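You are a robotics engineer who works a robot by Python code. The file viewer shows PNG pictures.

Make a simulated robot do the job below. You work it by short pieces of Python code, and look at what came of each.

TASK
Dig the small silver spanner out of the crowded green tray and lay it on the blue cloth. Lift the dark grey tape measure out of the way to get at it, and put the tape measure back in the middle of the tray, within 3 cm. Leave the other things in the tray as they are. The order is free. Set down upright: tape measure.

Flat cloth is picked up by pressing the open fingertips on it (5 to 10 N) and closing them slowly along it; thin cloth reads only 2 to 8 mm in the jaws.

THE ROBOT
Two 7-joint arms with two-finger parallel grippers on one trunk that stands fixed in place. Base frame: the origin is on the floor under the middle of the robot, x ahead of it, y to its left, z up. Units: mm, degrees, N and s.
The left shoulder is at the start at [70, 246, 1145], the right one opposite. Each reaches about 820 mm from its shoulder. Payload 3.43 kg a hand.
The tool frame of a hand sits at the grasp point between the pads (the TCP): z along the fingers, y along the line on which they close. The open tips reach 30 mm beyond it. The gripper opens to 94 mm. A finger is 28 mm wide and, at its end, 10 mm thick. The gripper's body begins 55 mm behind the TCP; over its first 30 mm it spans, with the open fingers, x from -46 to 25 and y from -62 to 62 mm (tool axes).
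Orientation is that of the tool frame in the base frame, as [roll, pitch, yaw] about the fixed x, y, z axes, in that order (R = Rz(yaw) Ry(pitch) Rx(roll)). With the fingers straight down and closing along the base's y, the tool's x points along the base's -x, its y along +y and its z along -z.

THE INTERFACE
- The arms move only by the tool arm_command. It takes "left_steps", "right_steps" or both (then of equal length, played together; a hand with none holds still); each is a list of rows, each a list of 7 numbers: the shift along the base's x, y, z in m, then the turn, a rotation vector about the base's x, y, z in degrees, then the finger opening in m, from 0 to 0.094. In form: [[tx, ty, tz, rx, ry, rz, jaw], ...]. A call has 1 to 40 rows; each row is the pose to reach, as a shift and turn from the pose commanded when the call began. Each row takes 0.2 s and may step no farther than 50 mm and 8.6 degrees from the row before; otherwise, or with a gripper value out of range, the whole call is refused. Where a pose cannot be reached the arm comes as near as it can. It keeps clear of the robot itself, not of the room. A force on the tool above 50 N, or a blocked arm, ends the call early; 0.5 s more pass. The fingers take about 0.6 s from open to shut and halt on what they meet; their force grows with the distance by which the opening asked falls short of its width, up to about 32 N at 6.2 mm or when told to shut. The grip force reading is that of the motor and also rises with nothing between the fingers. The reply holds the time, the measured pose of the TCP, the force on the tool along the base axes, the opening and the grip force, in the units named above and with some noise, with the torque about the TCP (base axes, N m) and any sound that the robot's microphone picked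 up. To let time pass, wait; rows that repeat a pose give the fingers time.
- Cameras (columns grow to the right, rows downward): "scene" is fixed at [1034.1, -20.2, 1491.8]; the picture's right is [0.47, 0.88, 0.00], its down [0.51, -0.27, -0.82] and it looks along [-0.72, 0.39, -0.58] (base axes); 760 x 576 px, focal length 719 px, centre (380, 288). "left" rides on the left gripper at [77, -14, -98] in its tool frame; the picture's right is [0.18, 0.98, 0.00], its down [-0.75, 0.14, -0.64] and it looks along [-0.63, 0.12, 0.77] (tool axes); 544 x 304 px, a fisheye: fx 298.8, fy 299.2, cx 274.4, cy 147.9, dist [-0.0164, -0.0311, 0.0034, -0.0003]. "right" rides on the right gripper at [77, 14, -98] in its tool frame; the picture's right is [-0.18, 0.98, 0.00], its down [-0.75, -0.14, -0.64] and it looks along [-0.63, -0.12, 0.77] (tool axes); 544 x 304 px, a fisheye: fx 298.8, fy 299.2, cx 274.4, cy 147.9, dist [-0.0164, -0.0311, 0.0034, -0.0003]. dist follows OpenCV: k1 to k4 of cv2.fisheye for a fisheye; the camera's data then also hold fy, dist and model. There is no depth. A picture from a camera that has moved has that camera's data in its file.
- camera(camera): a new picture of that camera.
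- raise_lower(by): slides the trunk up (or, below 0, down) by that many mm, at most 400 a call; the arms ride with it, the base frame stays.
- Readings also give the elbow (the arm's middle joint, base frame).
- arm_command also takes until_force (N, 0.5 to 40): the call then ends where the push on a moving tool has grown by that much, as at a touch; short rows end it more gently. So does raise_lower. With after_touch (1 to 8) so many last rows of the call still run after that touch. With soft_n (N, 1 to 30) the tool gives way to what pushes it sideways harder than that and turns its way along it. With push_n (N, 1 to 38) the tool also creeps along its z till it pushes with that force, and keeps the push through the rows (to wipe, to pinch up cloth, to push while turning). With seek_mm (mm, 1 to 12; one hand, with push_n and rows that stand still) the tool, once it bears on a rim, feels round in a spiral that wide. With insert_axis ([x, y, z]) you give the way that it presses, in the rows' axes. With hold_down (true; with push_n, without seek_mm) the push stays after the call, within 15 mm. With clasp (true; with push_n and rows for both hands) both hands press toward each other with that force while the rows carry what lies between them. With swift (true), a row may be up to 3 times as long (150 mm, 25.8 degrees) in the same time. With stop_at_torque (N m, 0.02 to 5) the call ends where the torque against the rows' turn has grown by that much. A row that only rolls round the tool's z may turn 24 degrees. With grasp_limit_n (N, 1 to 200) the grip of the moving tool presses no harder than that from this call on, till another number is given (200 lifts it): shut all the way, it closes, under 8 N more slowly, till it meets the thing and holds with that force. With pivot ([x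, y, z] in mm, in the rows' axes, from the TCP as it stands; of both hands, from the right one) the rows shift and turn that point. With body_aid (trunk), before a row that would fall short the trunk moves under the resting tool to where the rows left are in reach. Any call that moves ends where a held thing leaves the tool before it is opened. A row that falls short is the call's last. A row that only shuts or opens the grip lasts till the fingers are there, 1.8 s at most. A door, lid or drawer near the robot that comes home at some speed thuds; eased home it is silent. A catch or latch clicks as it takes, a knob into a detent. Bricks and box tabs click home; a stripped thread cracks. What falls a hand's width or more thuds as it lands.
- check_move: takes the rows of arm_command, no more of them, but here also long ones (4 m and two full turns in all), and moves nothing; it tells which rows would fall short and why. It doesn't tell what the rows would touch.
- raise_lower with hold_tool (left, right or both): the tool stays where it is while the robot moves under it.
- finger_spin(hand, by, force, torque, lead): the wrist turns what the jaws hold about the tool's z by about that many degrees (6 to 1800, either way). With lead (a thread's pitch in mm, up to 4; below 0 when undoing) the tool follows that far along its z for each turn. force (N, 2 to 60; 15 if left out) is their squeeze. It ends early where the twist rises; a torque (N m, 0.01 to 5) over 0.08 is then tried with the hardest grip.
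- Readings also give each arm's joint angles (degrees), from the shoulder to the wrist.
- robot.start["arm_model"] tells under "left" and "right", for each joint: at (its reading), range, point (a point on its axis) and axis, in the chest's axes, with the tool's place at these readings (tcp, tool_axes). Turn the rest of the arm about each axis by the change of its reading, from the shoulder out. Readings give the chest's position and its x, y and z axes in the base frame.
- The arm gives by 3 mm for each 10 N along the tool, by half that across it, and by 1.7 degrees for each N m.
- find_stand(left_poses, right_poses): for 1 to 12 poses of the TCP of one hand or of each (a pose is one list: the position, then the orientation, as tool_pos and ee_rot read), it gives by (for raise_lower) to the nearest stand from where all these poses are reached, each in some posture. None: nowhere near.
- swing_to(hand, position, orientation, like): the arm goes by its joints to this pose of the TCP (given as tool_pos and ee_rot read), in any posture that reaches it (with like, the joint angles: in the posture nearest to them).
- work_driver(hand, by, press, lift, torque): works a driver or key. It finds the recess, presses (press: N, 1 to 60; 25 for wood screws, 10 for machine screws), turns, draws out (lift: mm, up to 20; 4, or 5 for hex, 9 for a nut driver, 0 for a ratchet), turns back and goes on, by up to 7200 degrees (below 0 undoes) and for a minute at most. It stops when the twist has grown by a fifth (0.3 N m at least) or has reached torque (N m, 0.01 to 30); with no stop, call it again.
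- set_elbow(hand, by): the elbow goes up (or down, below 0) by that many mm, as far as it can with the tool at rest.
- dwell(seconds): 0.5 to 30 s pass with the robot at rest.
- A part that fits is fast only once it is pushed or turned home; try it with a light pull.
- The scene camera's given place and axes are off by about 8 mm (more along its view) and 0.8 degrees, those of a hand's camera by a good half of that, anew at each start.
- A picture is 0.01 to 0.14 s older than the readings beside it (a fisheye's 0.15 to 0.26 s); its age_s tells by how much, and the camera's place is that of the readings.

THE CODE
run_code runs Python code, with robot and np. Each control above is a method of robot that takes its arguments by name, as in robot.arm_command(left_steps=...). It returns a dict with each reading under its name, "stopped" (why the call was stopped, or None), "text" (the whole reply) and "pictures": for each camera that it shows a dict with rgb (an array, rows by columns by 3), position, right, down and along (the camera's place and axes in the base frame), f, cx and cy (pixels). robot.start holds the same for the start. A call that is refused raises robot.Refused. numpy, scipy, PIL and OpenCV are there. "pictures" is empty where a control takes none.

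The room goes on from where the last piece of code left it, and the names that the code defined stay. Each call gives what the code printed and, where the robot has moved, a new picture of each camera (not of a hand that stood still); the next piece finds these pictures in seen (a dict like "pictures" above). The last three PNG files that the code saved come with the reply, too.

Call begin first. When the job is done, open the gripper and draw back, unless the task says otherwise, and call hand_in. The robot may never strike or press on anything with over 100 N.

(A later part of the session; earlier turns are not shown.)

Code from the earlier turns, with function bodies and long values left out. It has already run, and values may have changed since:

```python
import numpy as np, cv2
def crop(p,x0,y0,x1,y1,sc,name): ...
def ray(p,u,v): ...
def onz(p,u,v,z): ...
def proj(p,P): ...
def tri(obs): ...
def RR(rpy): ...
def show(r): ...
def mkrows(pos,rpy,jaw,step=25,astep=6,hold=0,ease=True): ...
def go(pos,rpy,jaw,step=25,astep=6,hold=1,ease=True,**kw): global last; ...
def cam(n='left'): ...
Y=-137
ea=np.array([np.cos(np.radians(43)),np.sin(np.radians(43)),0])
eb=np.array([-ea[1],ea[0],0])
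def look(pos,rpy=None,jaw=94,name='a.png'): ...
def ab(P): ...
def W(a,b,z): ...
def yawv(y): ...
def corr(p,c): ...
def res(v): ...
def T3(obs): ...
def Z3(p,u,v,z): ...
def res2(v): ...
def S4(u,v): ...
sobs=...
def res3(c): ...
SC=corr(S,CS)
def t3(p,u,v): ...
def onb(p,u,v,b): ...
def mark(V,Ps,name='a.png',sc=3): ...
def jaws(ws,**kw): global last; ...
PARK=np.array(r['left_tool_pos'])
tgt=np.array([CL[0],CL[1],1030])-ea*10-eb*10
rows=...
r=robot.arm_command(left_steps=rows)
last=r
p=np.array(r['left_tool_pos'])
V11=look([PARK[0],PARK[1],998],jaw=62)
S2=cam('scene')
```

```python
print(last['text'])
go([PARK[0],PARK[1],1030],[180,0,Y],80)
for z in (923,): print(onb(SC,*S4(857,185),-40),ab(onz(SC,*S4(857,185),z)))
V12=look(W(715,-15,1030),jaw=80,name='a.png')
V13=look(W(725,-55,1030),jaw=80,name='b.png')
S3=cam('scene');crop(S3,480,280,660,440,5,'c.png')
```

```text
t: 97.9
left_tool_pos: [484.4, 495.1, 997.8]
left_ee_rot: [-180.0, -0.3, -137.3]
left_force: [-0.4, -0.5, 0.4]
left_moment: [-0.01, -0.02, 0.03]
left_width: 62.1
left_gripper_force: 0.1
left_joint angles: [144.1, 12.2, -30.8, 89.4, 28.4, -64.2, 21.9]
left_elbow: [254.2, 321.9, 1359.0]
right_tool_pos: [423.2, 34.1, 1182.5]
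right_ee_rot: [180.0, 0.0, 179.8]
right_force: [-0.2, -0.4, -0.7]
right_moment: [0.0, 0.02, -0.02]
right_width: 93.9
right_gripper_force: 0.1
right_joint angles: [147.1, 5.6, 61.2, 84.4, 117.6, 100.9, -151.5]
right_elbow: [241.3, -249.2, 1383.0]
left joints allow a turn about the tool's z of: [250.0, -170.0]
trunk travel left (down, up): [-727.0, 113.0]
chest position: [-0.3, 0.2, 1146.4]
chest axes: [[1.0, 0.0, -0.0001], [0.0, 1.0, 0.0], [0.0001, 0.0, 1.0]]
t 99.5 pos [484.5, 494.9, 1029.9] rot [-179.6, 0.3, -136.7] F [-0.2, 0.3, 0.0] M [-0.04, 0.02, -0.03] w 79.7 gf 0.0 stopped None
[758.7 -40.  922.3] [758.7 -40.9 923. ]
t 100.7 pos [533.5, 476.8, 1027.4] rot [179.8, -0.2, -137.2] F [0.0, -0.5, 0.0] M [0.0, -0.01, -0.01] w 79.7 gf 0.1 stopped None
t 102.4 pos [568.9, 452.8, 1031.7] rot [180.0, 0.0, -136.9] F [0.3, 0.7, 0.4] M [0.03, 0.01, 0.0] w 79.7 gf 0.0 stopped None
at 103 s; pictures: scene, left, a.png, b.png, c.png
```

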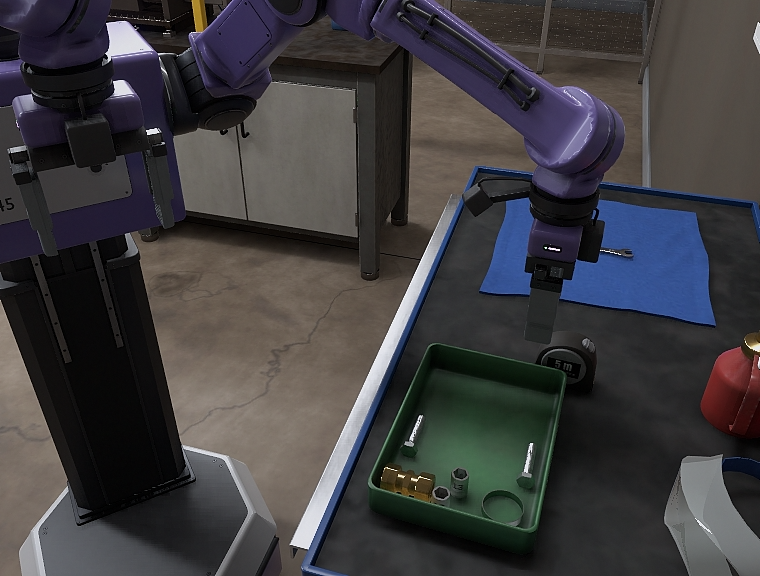

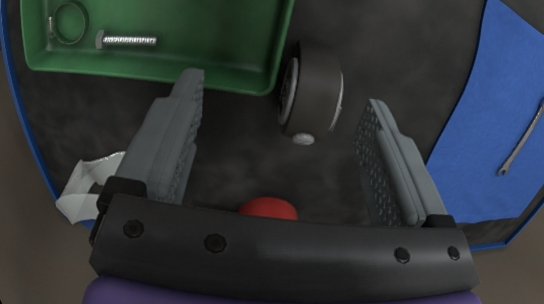

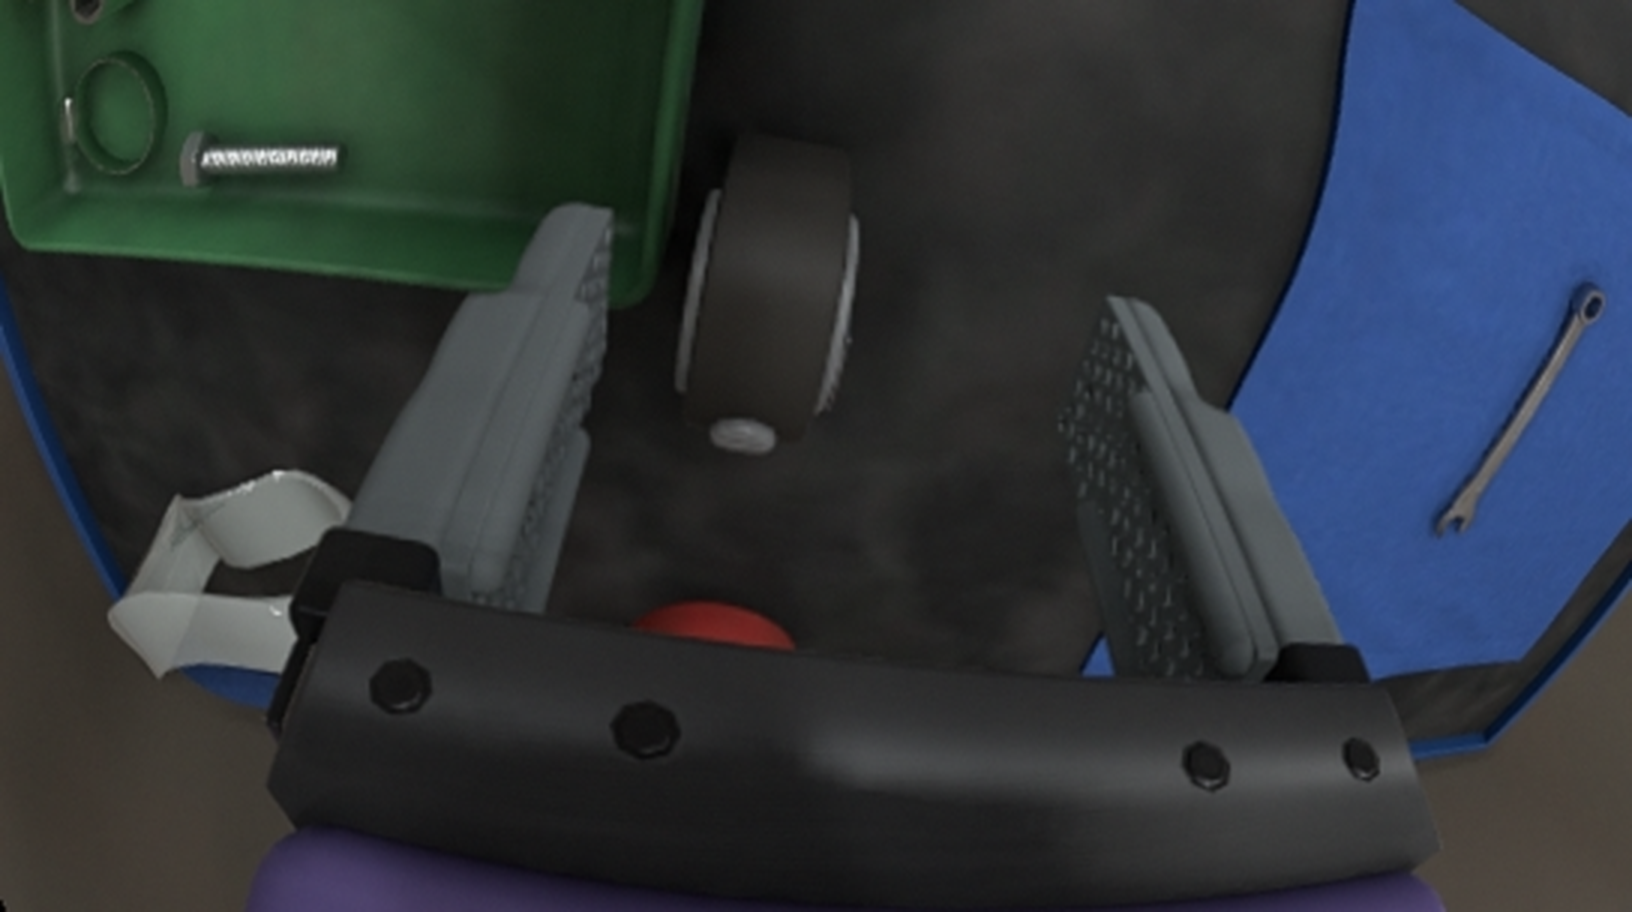

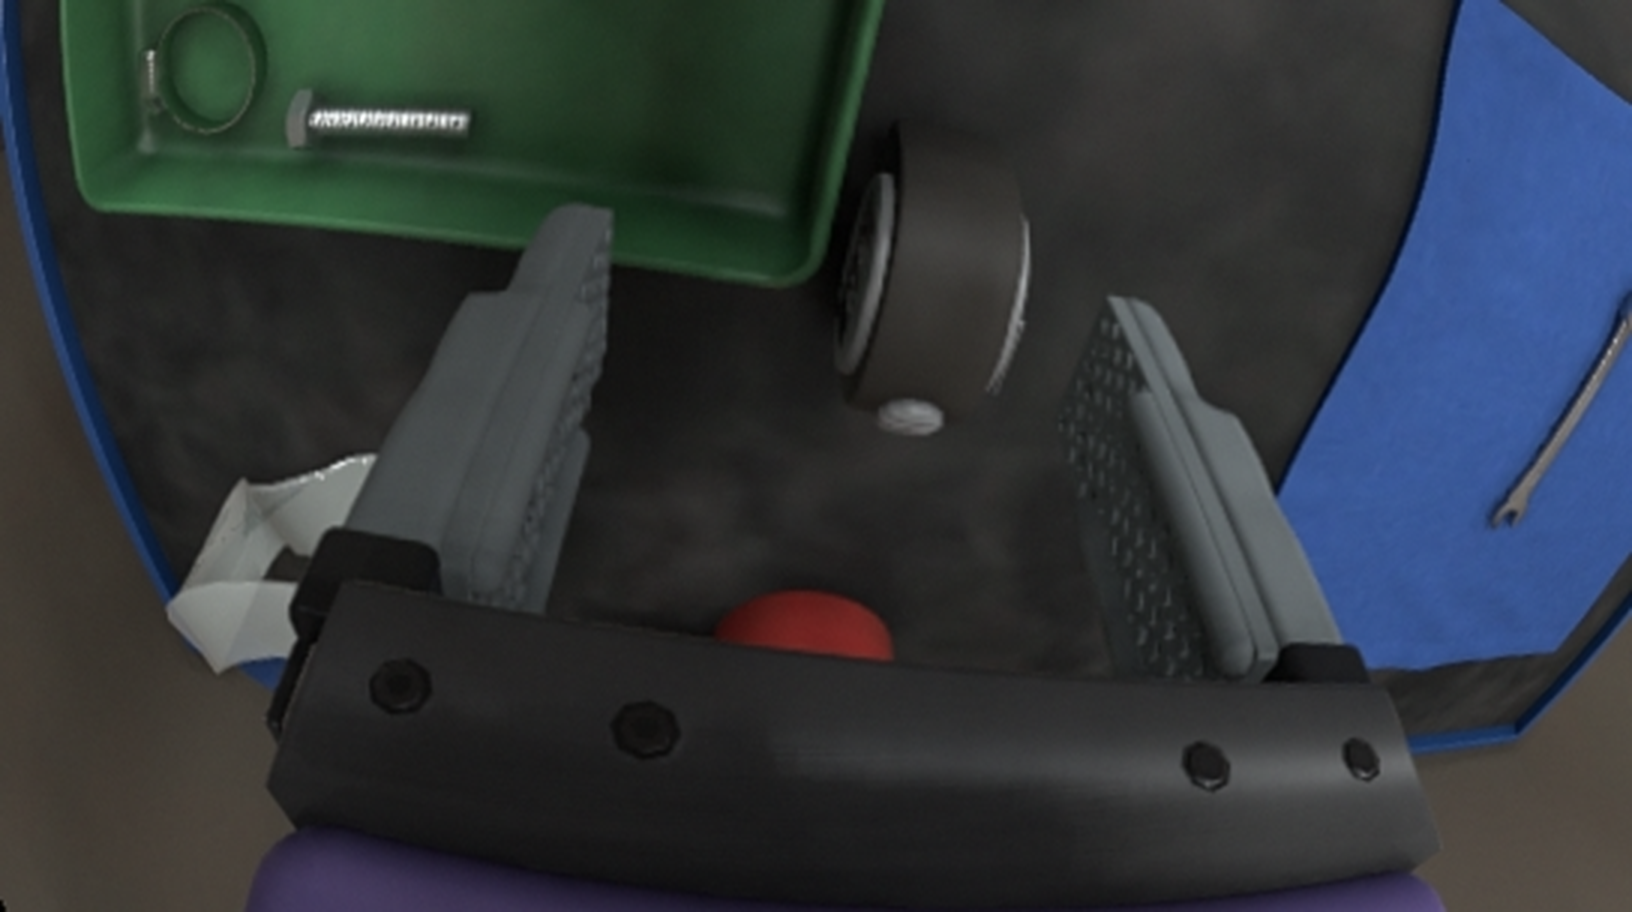

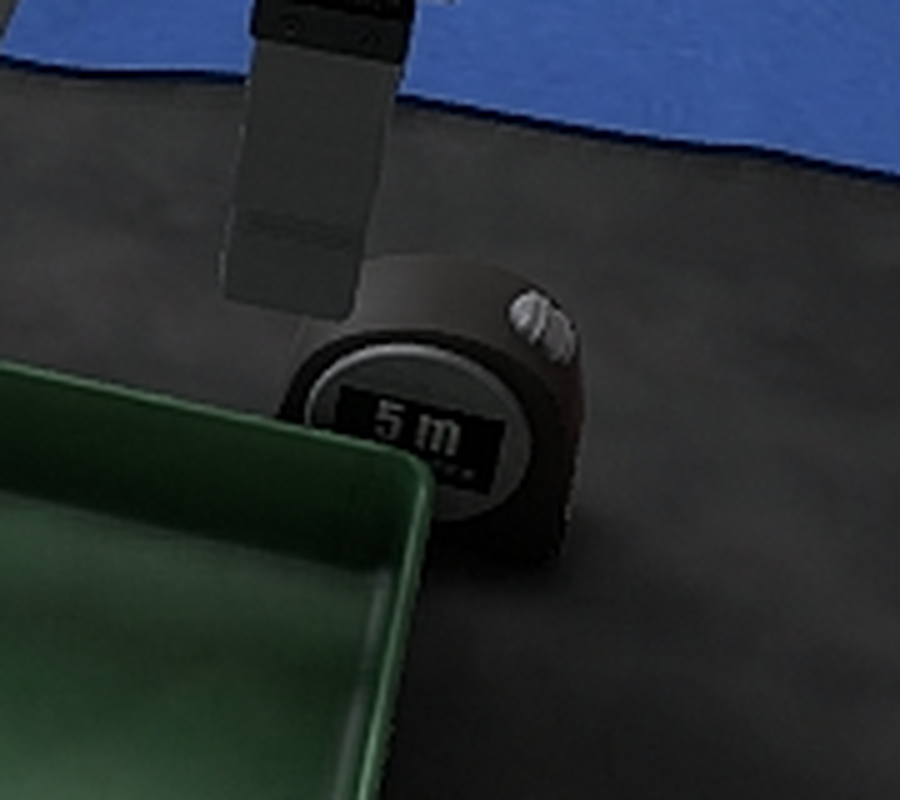

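```python
def S5(u,v): return (480+(u+.5)/5-.5,280+(v+.5)/5-.5)
bt,e=tri([t3(V12,743,435),t3(V13,911,416),(SC,*S5(543,326))]);print('button',ab(bt),e)
for u,v in ((738,133),(851,150),(690,418),(803,438)): print(ab(Z3(V12,u,v,891)),ab(Z3(V12,u,v,950)))
print('wall outer',[ab(Z3(V12,u,v,926)) for u,v in ((690,20),(660,240),(640,298))],[ab(Z3(V13,u,v,926)) for u,v in ((878,10),(825,250),(805,280))])
cs=[onz(SC,*S4(u,v),926) for u,v in ((328,97),(857,210),(80,660),(735,842))]
cs0=[onz(SC,*sobs[k],926) for k in ('cNL','cFL','cNR','cFR')]
print([ab(c) for c in cs],ab(np.mean(cs,0)),ab(np.mean(cs0,0)))
```

```text
button [781.  -27.  951.8] [1.4, 1.1, 0.4]
[728.7 -40.2 891. ] [706.  -38.3 950. ]
[728.2  -9.2 891. ] [705.6 -15.2 950. ]
[830.  -42.7 891. ] [781.4 -40.1 950. ]
[831.4  -4.2 891. ] [782.5 -11.5 950. ]
wall outer [array([689.7, -53.7, 926. ]), array([746.3, -54.2, 926. ]), array([764. , -57.9, 926. ])] [array([689.4, -55.6, 926. ]), array([752.2, -55. , 926. ]), array([761.8, -58.3, 926. ])]
[array([598.8, -60.3, 926. ]), array([760.2, -55.8, 926. ]), array([ 601.7, -291.1,  926. ]), array([ 763.3, -288.3,  926. ])] [ 681.  -173.9  926. ] [ 680.9 -178.4  926. ]
at 103 s; pictures: none, as the robot has not moved
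```

```python
go(W(759,-26,1030),[180,0,Y],58)
V14=look(W(759,-26,998),jaw=58)
mark(V14,[bt,W(759,-26,957)])
S4_=cam('scene');crop(S4_,480,280,660,440,5,'c.png')
```

```text
t 104.2 pos [570.6, 500.8, 1028.5] rot [179.9, 0.2, -136.8] F [0.5, -0.2, -0.1] M [0.03, 0.01, -0.01] w 57.5 gf 0.1 stopped None
t 105.5 pos [573.1, 498.7, 1000.2] rot [180.0, -0.1, -137.3] F [0.5, 0.3, -0.4] M [0.03, 0.0, 0.02] w 57.5 gf 0.1 stopped None
at 106 s; pictures: scene, left, a.png, c.png
```

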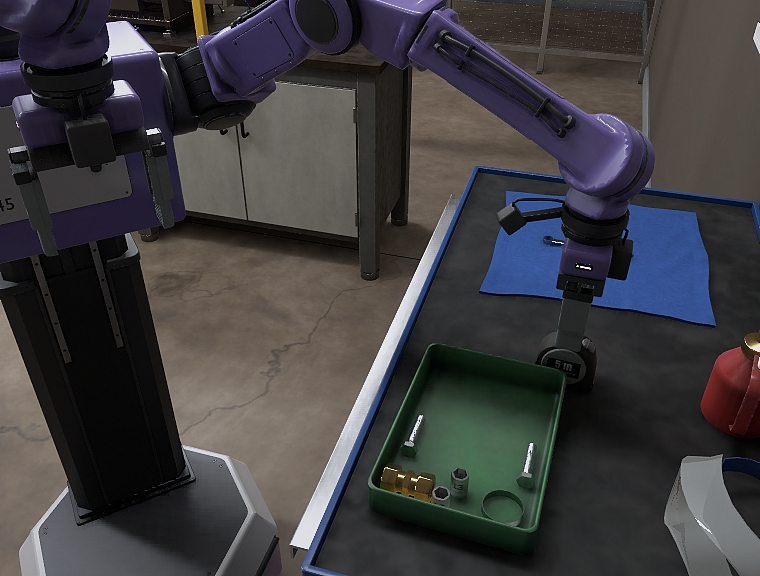

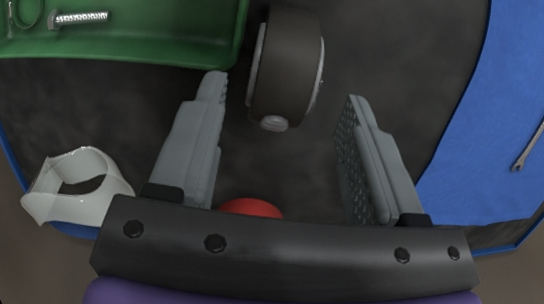

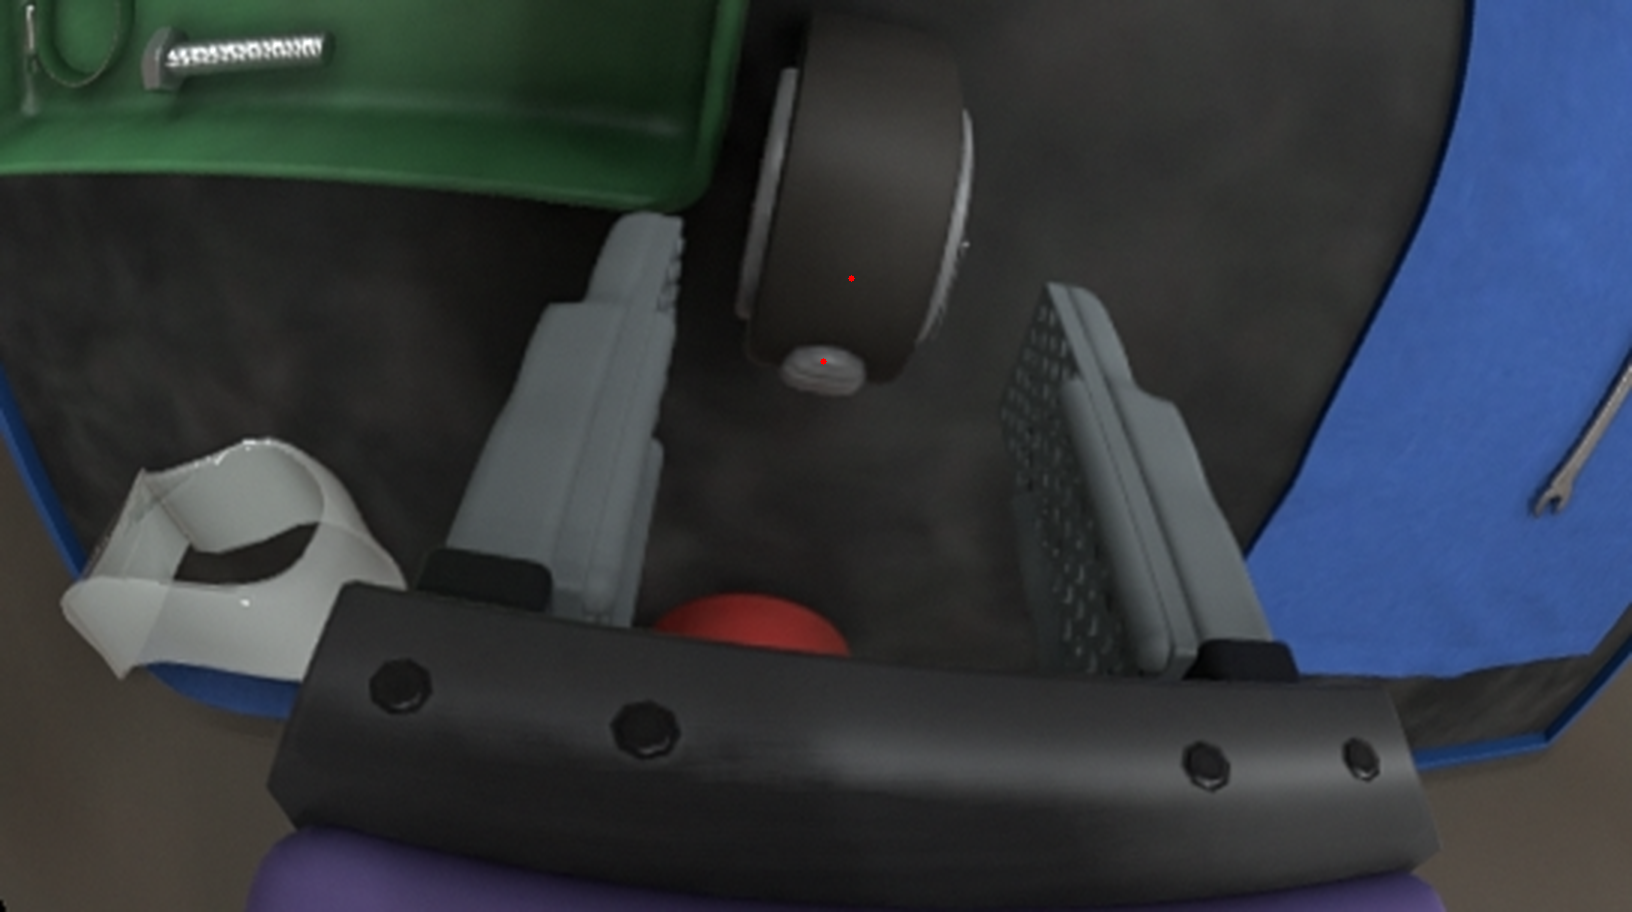

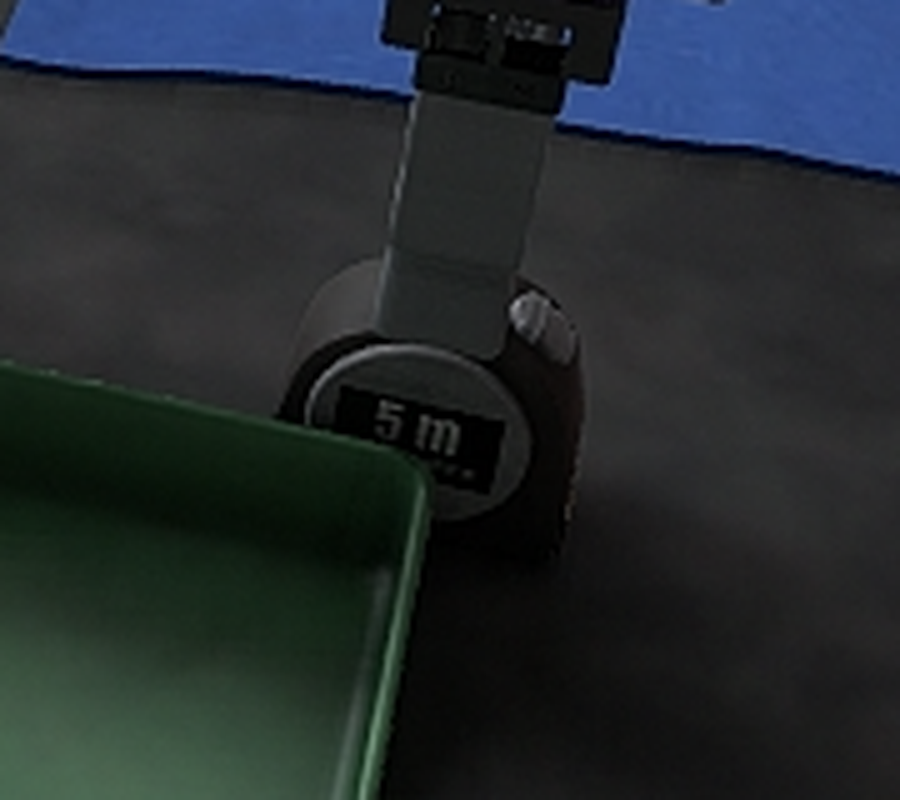

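```python
go(W(759.5,-26,970),[180,0,Y],58,step=5,ease=False,until_force=3)
r=go(W(759.5,-26,960),[180,0,Y],58,step=1.5,ease=False,until_force=2.5,hold=2)
r=robot.dwell(seconds=0.7);last=r;show(r);print(ab(r['left_tool_pos']))
crop(cam(),0,0,544,304,3,'a.png');crop(cam('scene'),480,280,660,440,5,'c.png')
```

```text
t 107.9 pos [574.4, 499.3, 970.4] rot [-179.8, -0.3, -137.0] F [0.0, -0.1, 0.8] M [-0.02, 0.0, 0.06] w 57.5 gf 0.1 stopped None
t 109.8 pos [574.0, 497.0, 961.1] rot [-180.0, 0.2, -136.7] F [-0.2, -0.4, 0.2] M [0.02, 0.01, -0.02] w 57.5 gf 0.0 stopped None
t 110.5 pos [574.0, 497.1, 961.2] rot [-180.0, 0.2, -136.7] F [0.8, 0.4, -0.1] M [0.01, 0.0, 0.0] w 57.5 gf 0.0 stopped None
[758.8 -27.9 961.2]
at 111 s; pictures: scene, left, a.png, c.png
```

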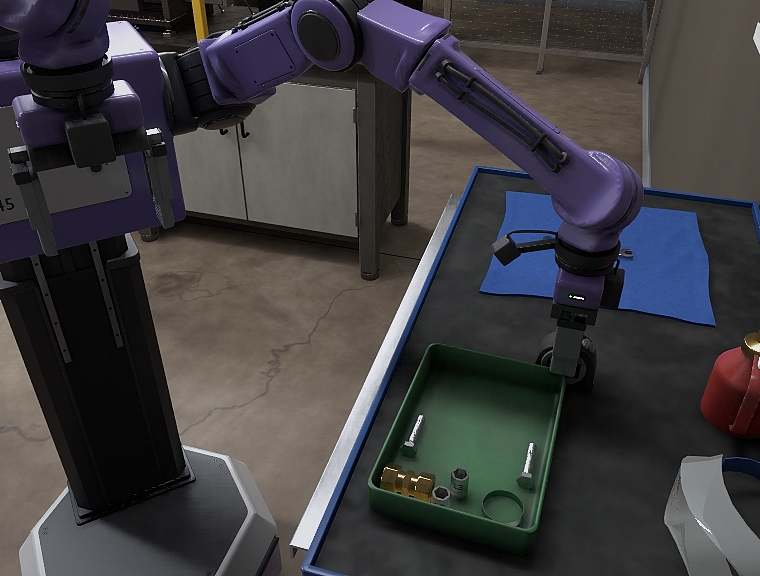

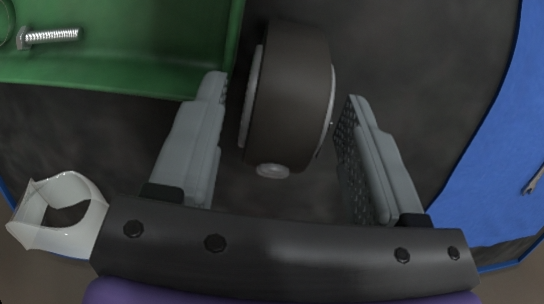

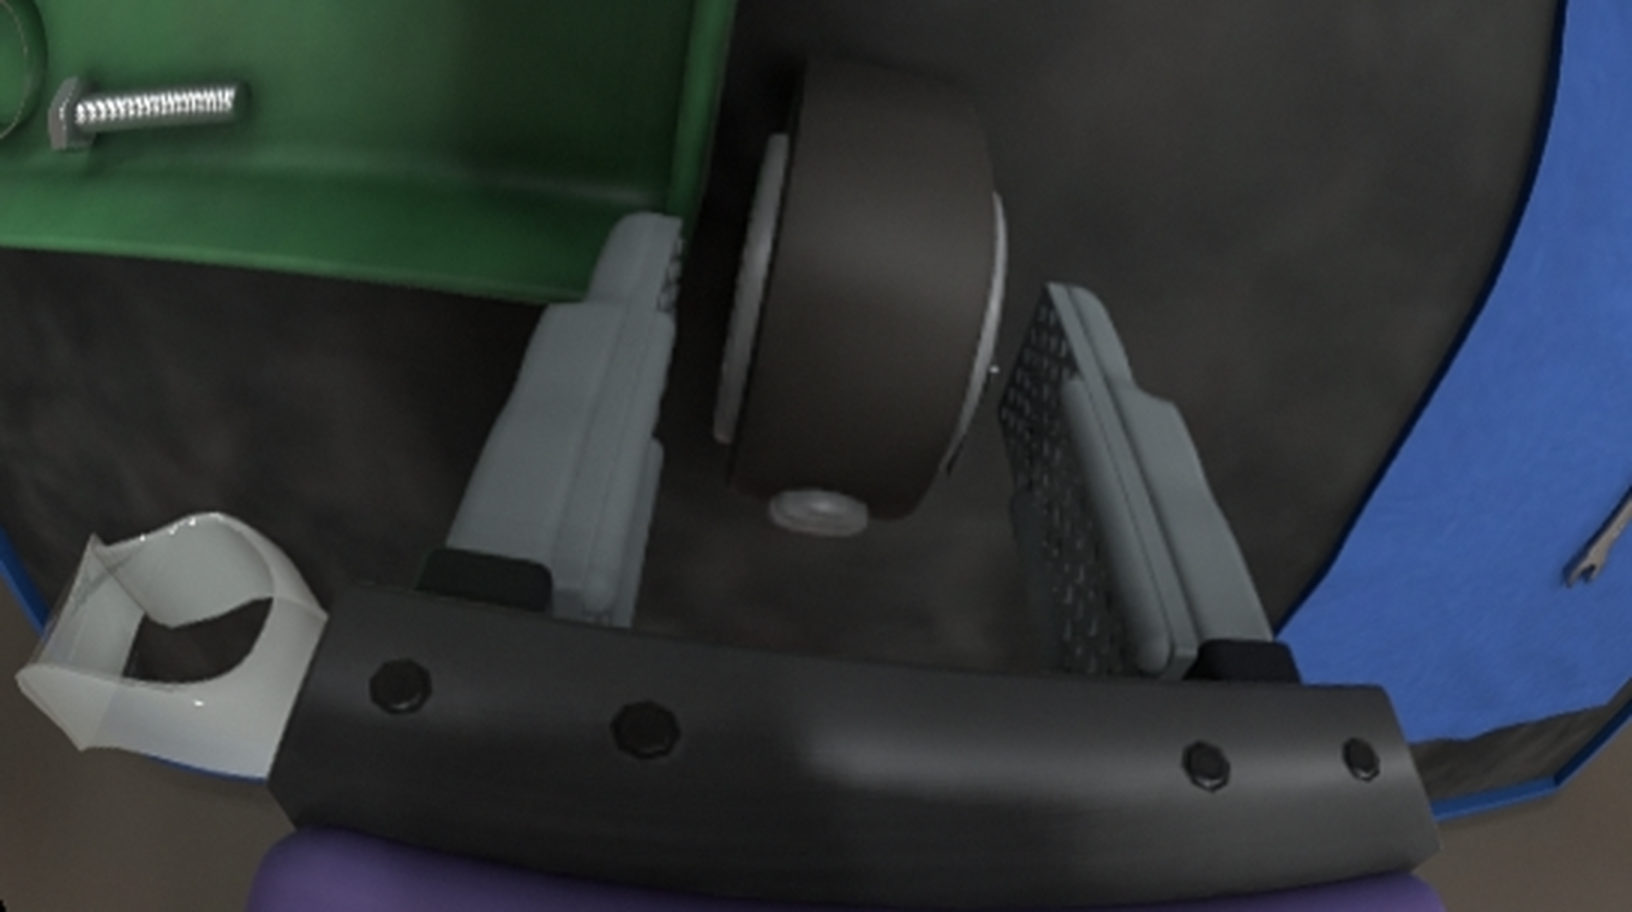

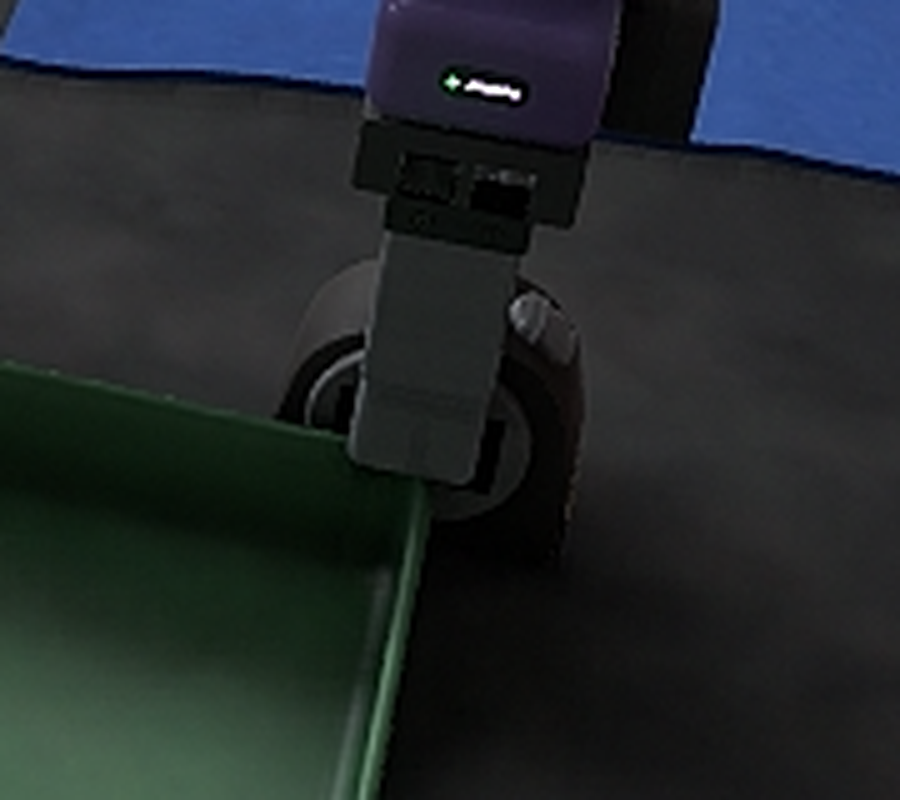

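```python
go(W(759.5,-26.5,959.7),[180,0,Y],58,step=1,ease=False,hold=2)
jaws([54,50,46,43,40,37,34,30,25,20,20,20],grasp_limit_n=30)
r=robot.dwell(seconds=0.7);last=r;show(r);G3=np.array(r['left_tool_pos']);print(ab(G3))
go(G3+[0,0,15]+eb*2,None,20,step=4,hold=4)
crop(cam(),0,0,544,304,3,'a.png');crop(cam('scene'),480,280,660,440,5,'c.png')
```

```text
t 111.8 pos [572.7, 498.8, 959.7] rot [180.0, 0.0, -137.2] F [-1.6, -1.4, 2.4] M [-0.12, -0.05, -0.03] w 58.2 gf 0.5 stopped None
t 115.0 pos [571.1, 499.6, 959.7] rot [179.9, 0.2, -137.2] F [1.1, 0.1, 4.7] M [-0.03, 0.05, 0.02] w 31.6 gf 31.8 stopped None
t 115.7 pos [571.1, 499.6, 959.7] rot [179.9, 0.2, -137.2] F [0.8, 0.4, 4.3] M [-0.04, 0.01, -0.01] w 31.6 gf 31.8 stopped None
[758.4 -24.1 959.7]
t 117.8 pos [571.9, 500.7, 971.7] rot [179.9, 0.1, -137.2] F [0.6, 0.1, -2.0] M [-0.01, 0.02, 0.0] w 31.6 gf 32.3 stopped None
at 118 s; pictures: scene, left, a.png, c.png
```

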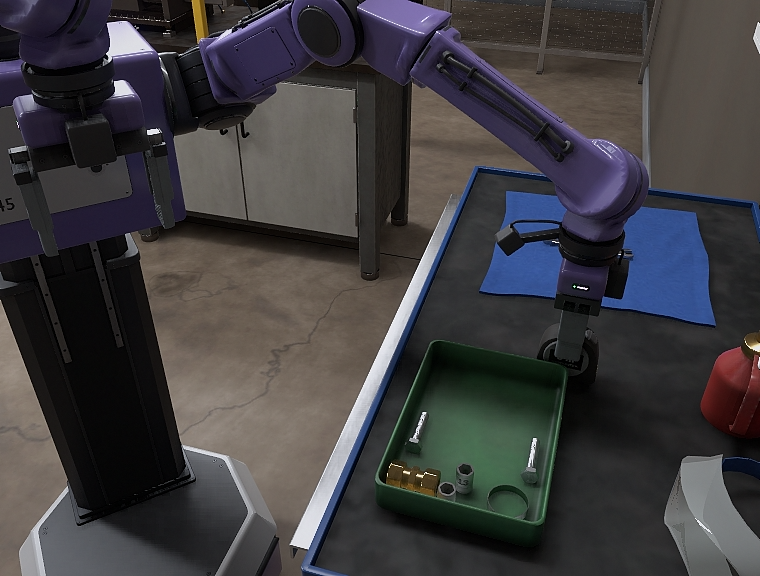

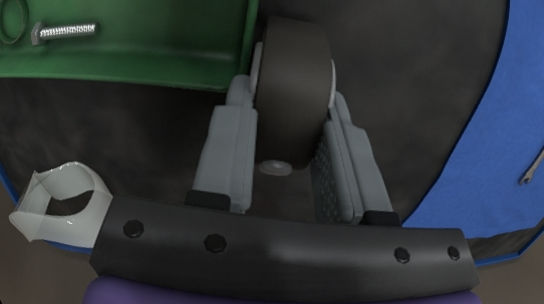

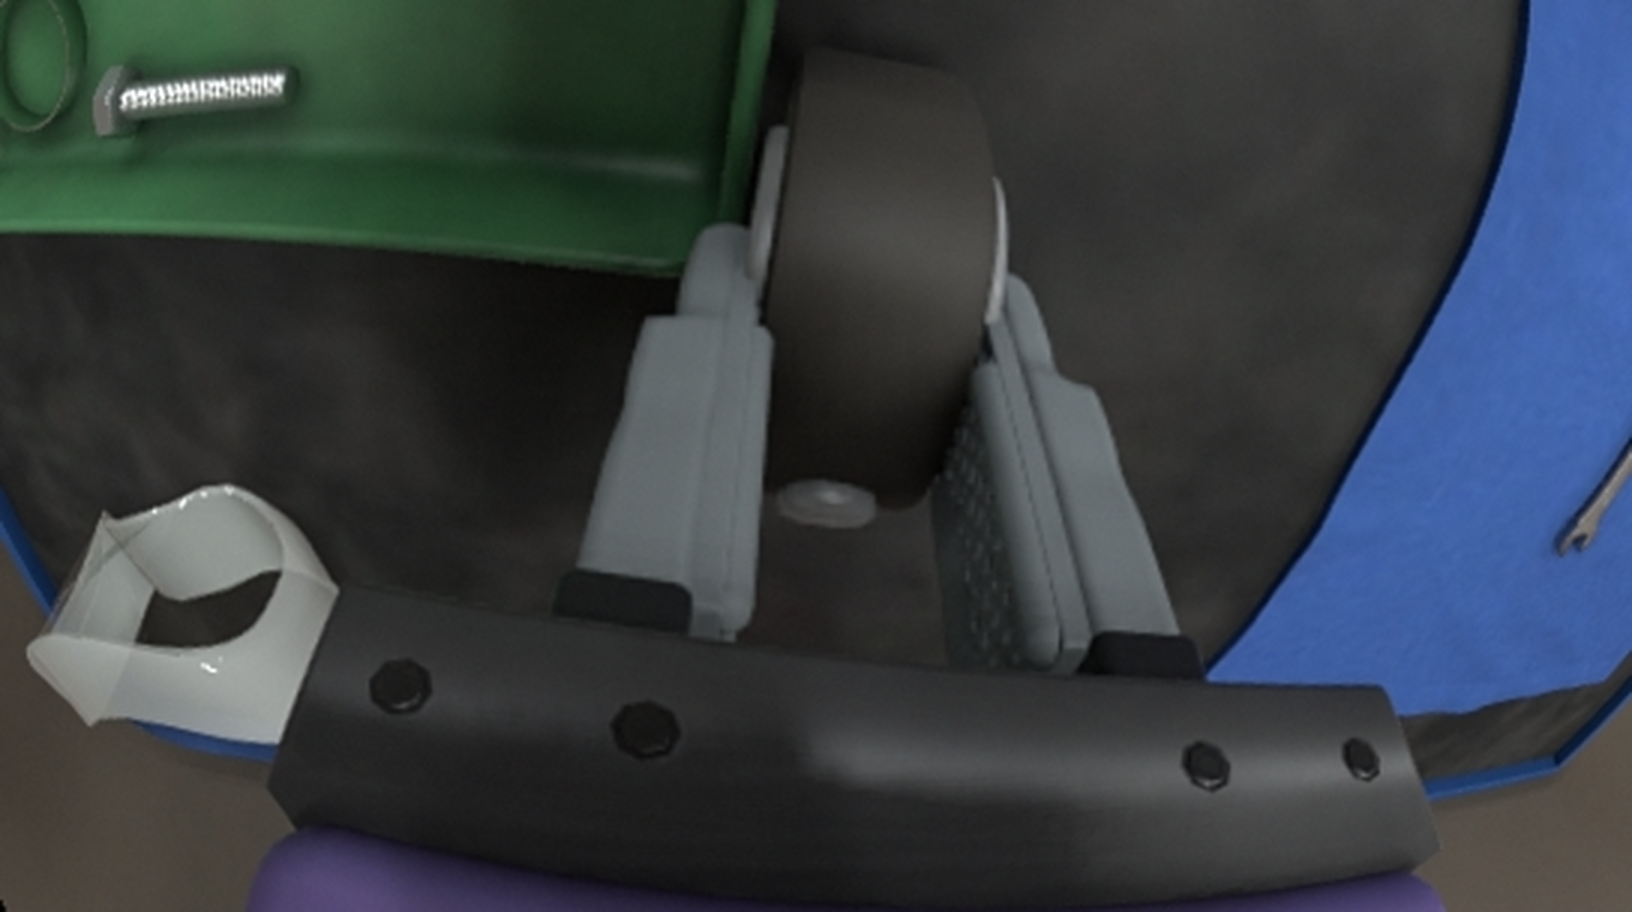

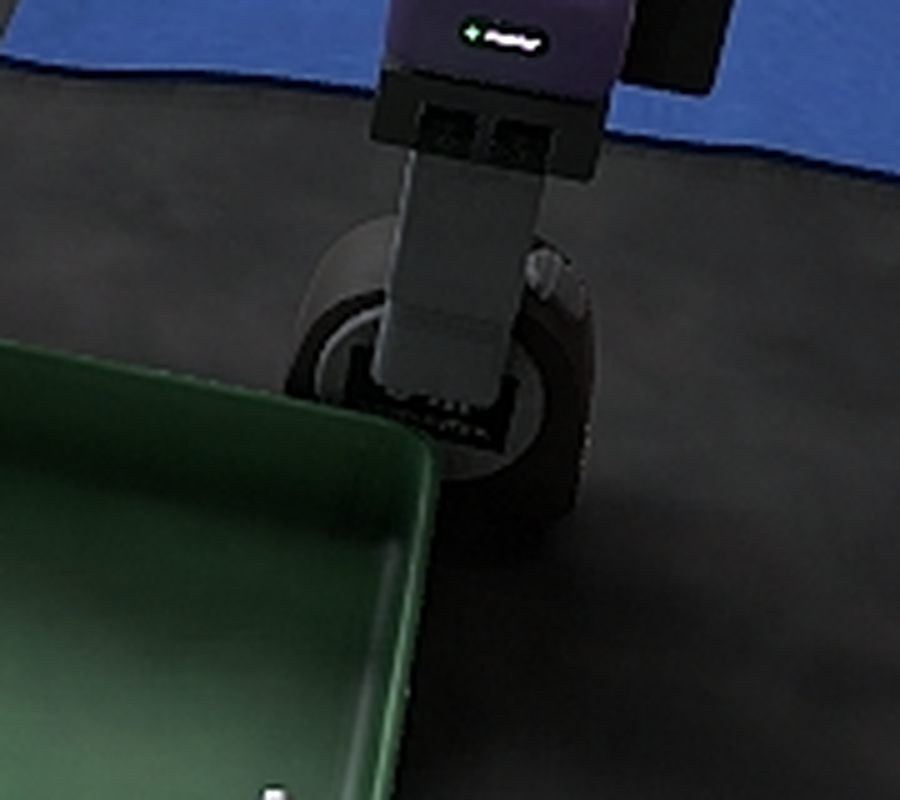

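```python
p=np.array(last['left_tool_pos'])
go(p+eb*8+[0,0,4],None,20,step=4)
go(p+eb*8+[0,0,55],None,20,step=10,hold=3)
S5_=cam('scene');crop(S5_,350,320,590,570,4,'b.png');crop(cam(),0,0,544,304,3,'a.png')
```

```text
t 119.1 pos [565.0, 507.5, 976.2] rot [179.9, 0.1, -137.2] F [-0.2, -0.2, -2.2] M [0.0, 0.03, -0.01] w 31.6 gf 31.8 stopped None
t 121.3 pos [567.2, 504.7, 1027.7] rot [179.9, 0.1, -137.2] F [0.7, -0.2, -2.7] M [-0.01, 0.0, 0.0] w 31.6 gf 31.6 stopped None
at 121 s; pictures: scene, left, b.png, a.png
```

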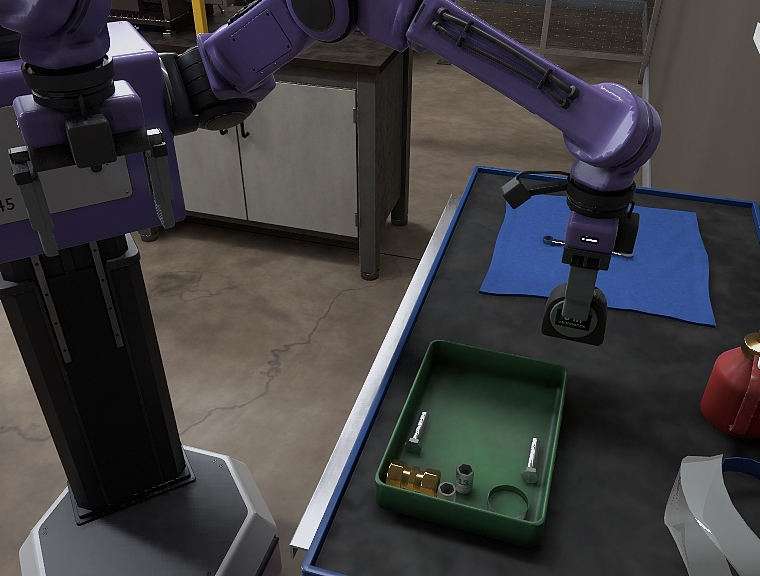

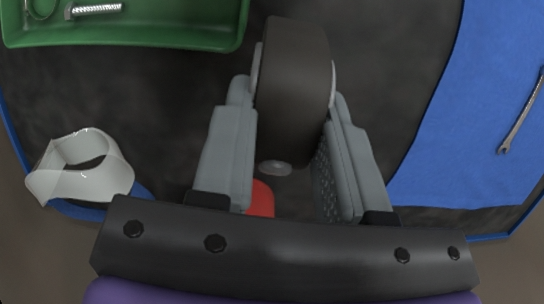

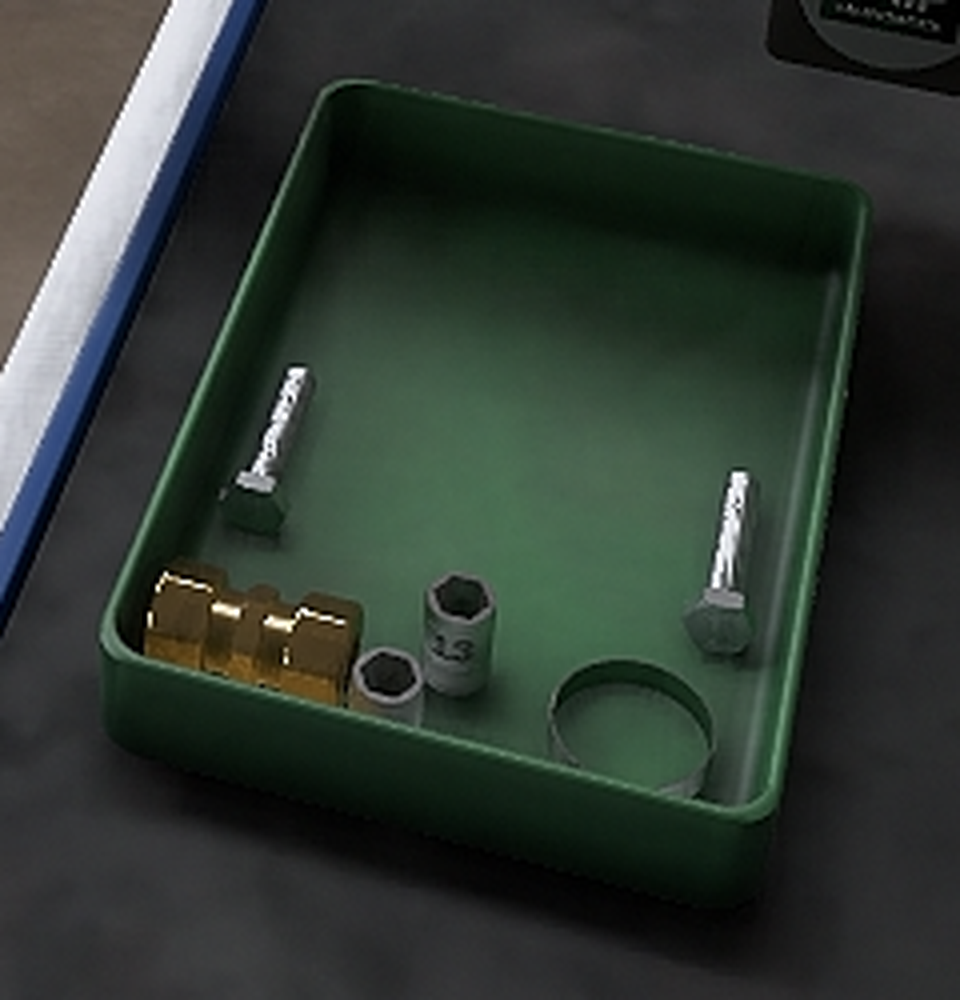

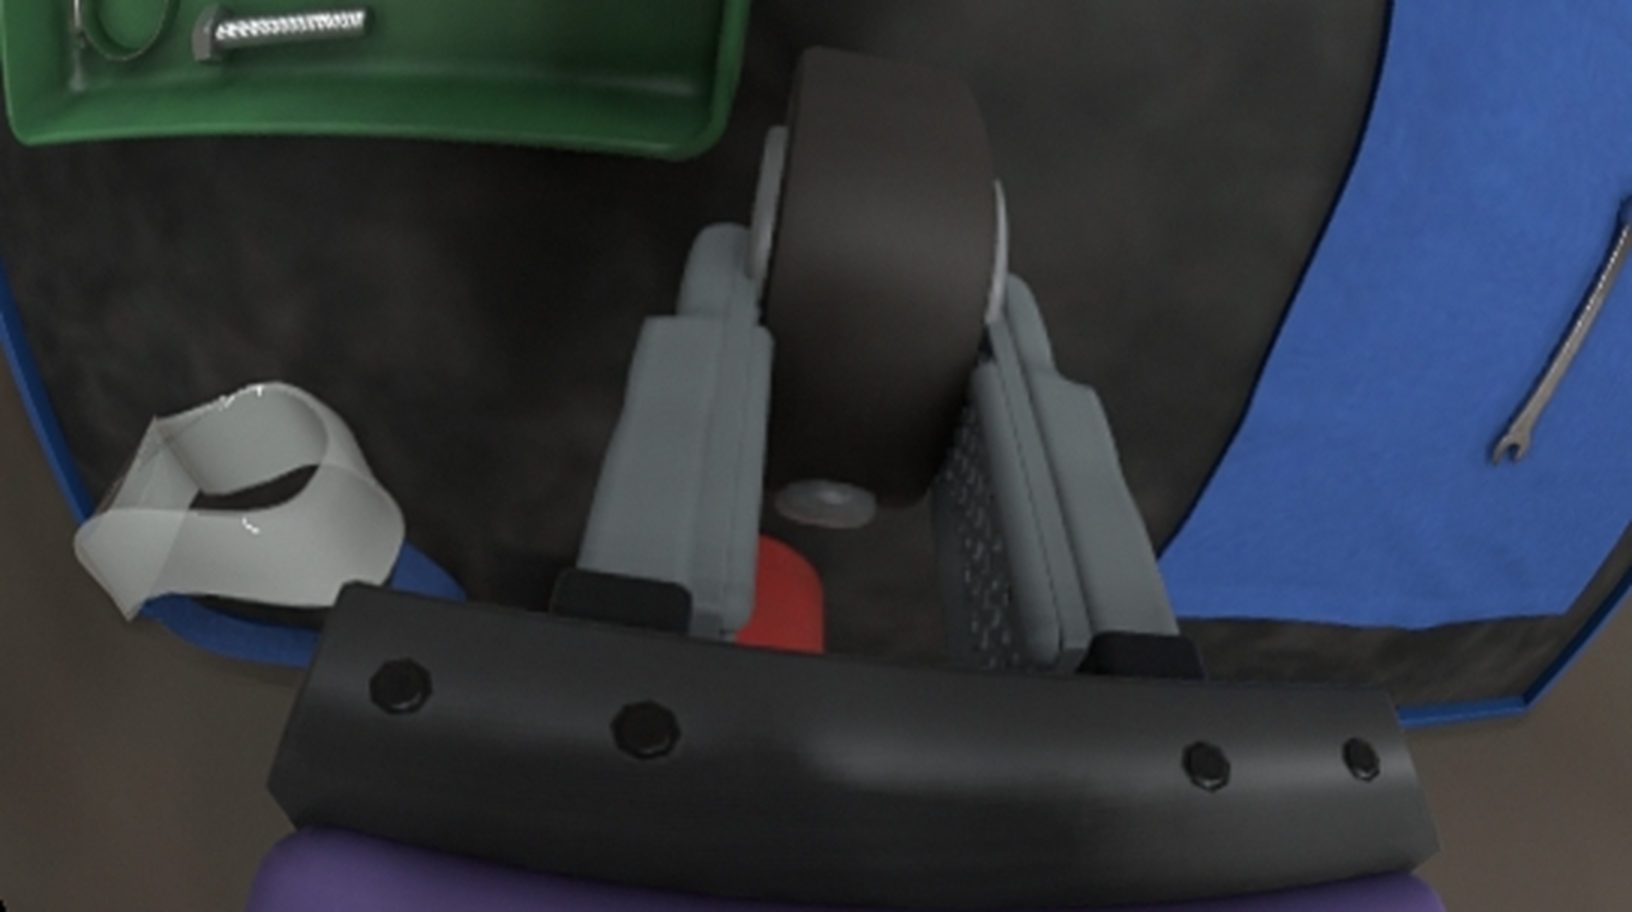

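```python
cs=[onz(SC,*S4(u,v),926) for u,v in ((334,85),(864,192),(108,645),(765,815))]
TC=ab(np.mean(cs,0));print([ab(c) for c in cs],TC)
ta,tb=TC[0]-0.5,TC[1]-2
go(W(ta,tb,1028),[180,0,Y],20,step=16)
go(W(ta,tb,978),[180,0,Y],20,step=12,hold=3)
r=go(W(ta,tb,952),[180,0,Y],20,step=1.2,ease=False,until_force=3)
r=robot.dwell(seconds=0.7);last=r;show(r);print(ab(r['left_tool_pos']))
crop(cam('scene'),350,320,590,570,4,'b.png')
```

```text
[array([598.9, -54.1, 926. ]), array([761.1, -46.9, 926. ]), array([ 606.6, -284.3,  926. ]), array([ 768.7, -278.4,  926. ])] [ 683.8 -165.9  926. ]
t 124.9 pos [613.3, 343.3, 1027.9] rot [179.9, 0.1, -137.2] F [-0.1, 0.5, -2.8] M [0.0, 0.0, -0.02] w 31.6 gf 32.1 stopped None
t 127.0 pos [615.5, 341.8, 978.6] rot [180.0, -0.4, -136.8] F [0.3, -0.5, -3.0] M [0.01, 0.0, 0.0] w 31.6 gf 32.1 stopped None
t 130.0 pos [614.4, 346.1, 964.1] rot [-180.0, -0.4, -136.8] F [0.5, 0.6, -2.0] M [0.05, -0.01, -0.01] w 31.6 gf 32.2 stopped stopped in row 12 (left hand): the force on the tool changed by as much as was asked; the commanded pose now lies on the row's line, as far along as the tool got
t 130.7 pos [614.3, 346.0, 964.1] rot [-180.0, -0.4, -136.8] F [0.5, 0.0, -0.9] M [0.03, 0.0, 0.01] w 31.6 gf 32.1 stopped None
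[ 685.2 -165.9  964.1]
at 131 s; pictures: scene, left, b.png
```

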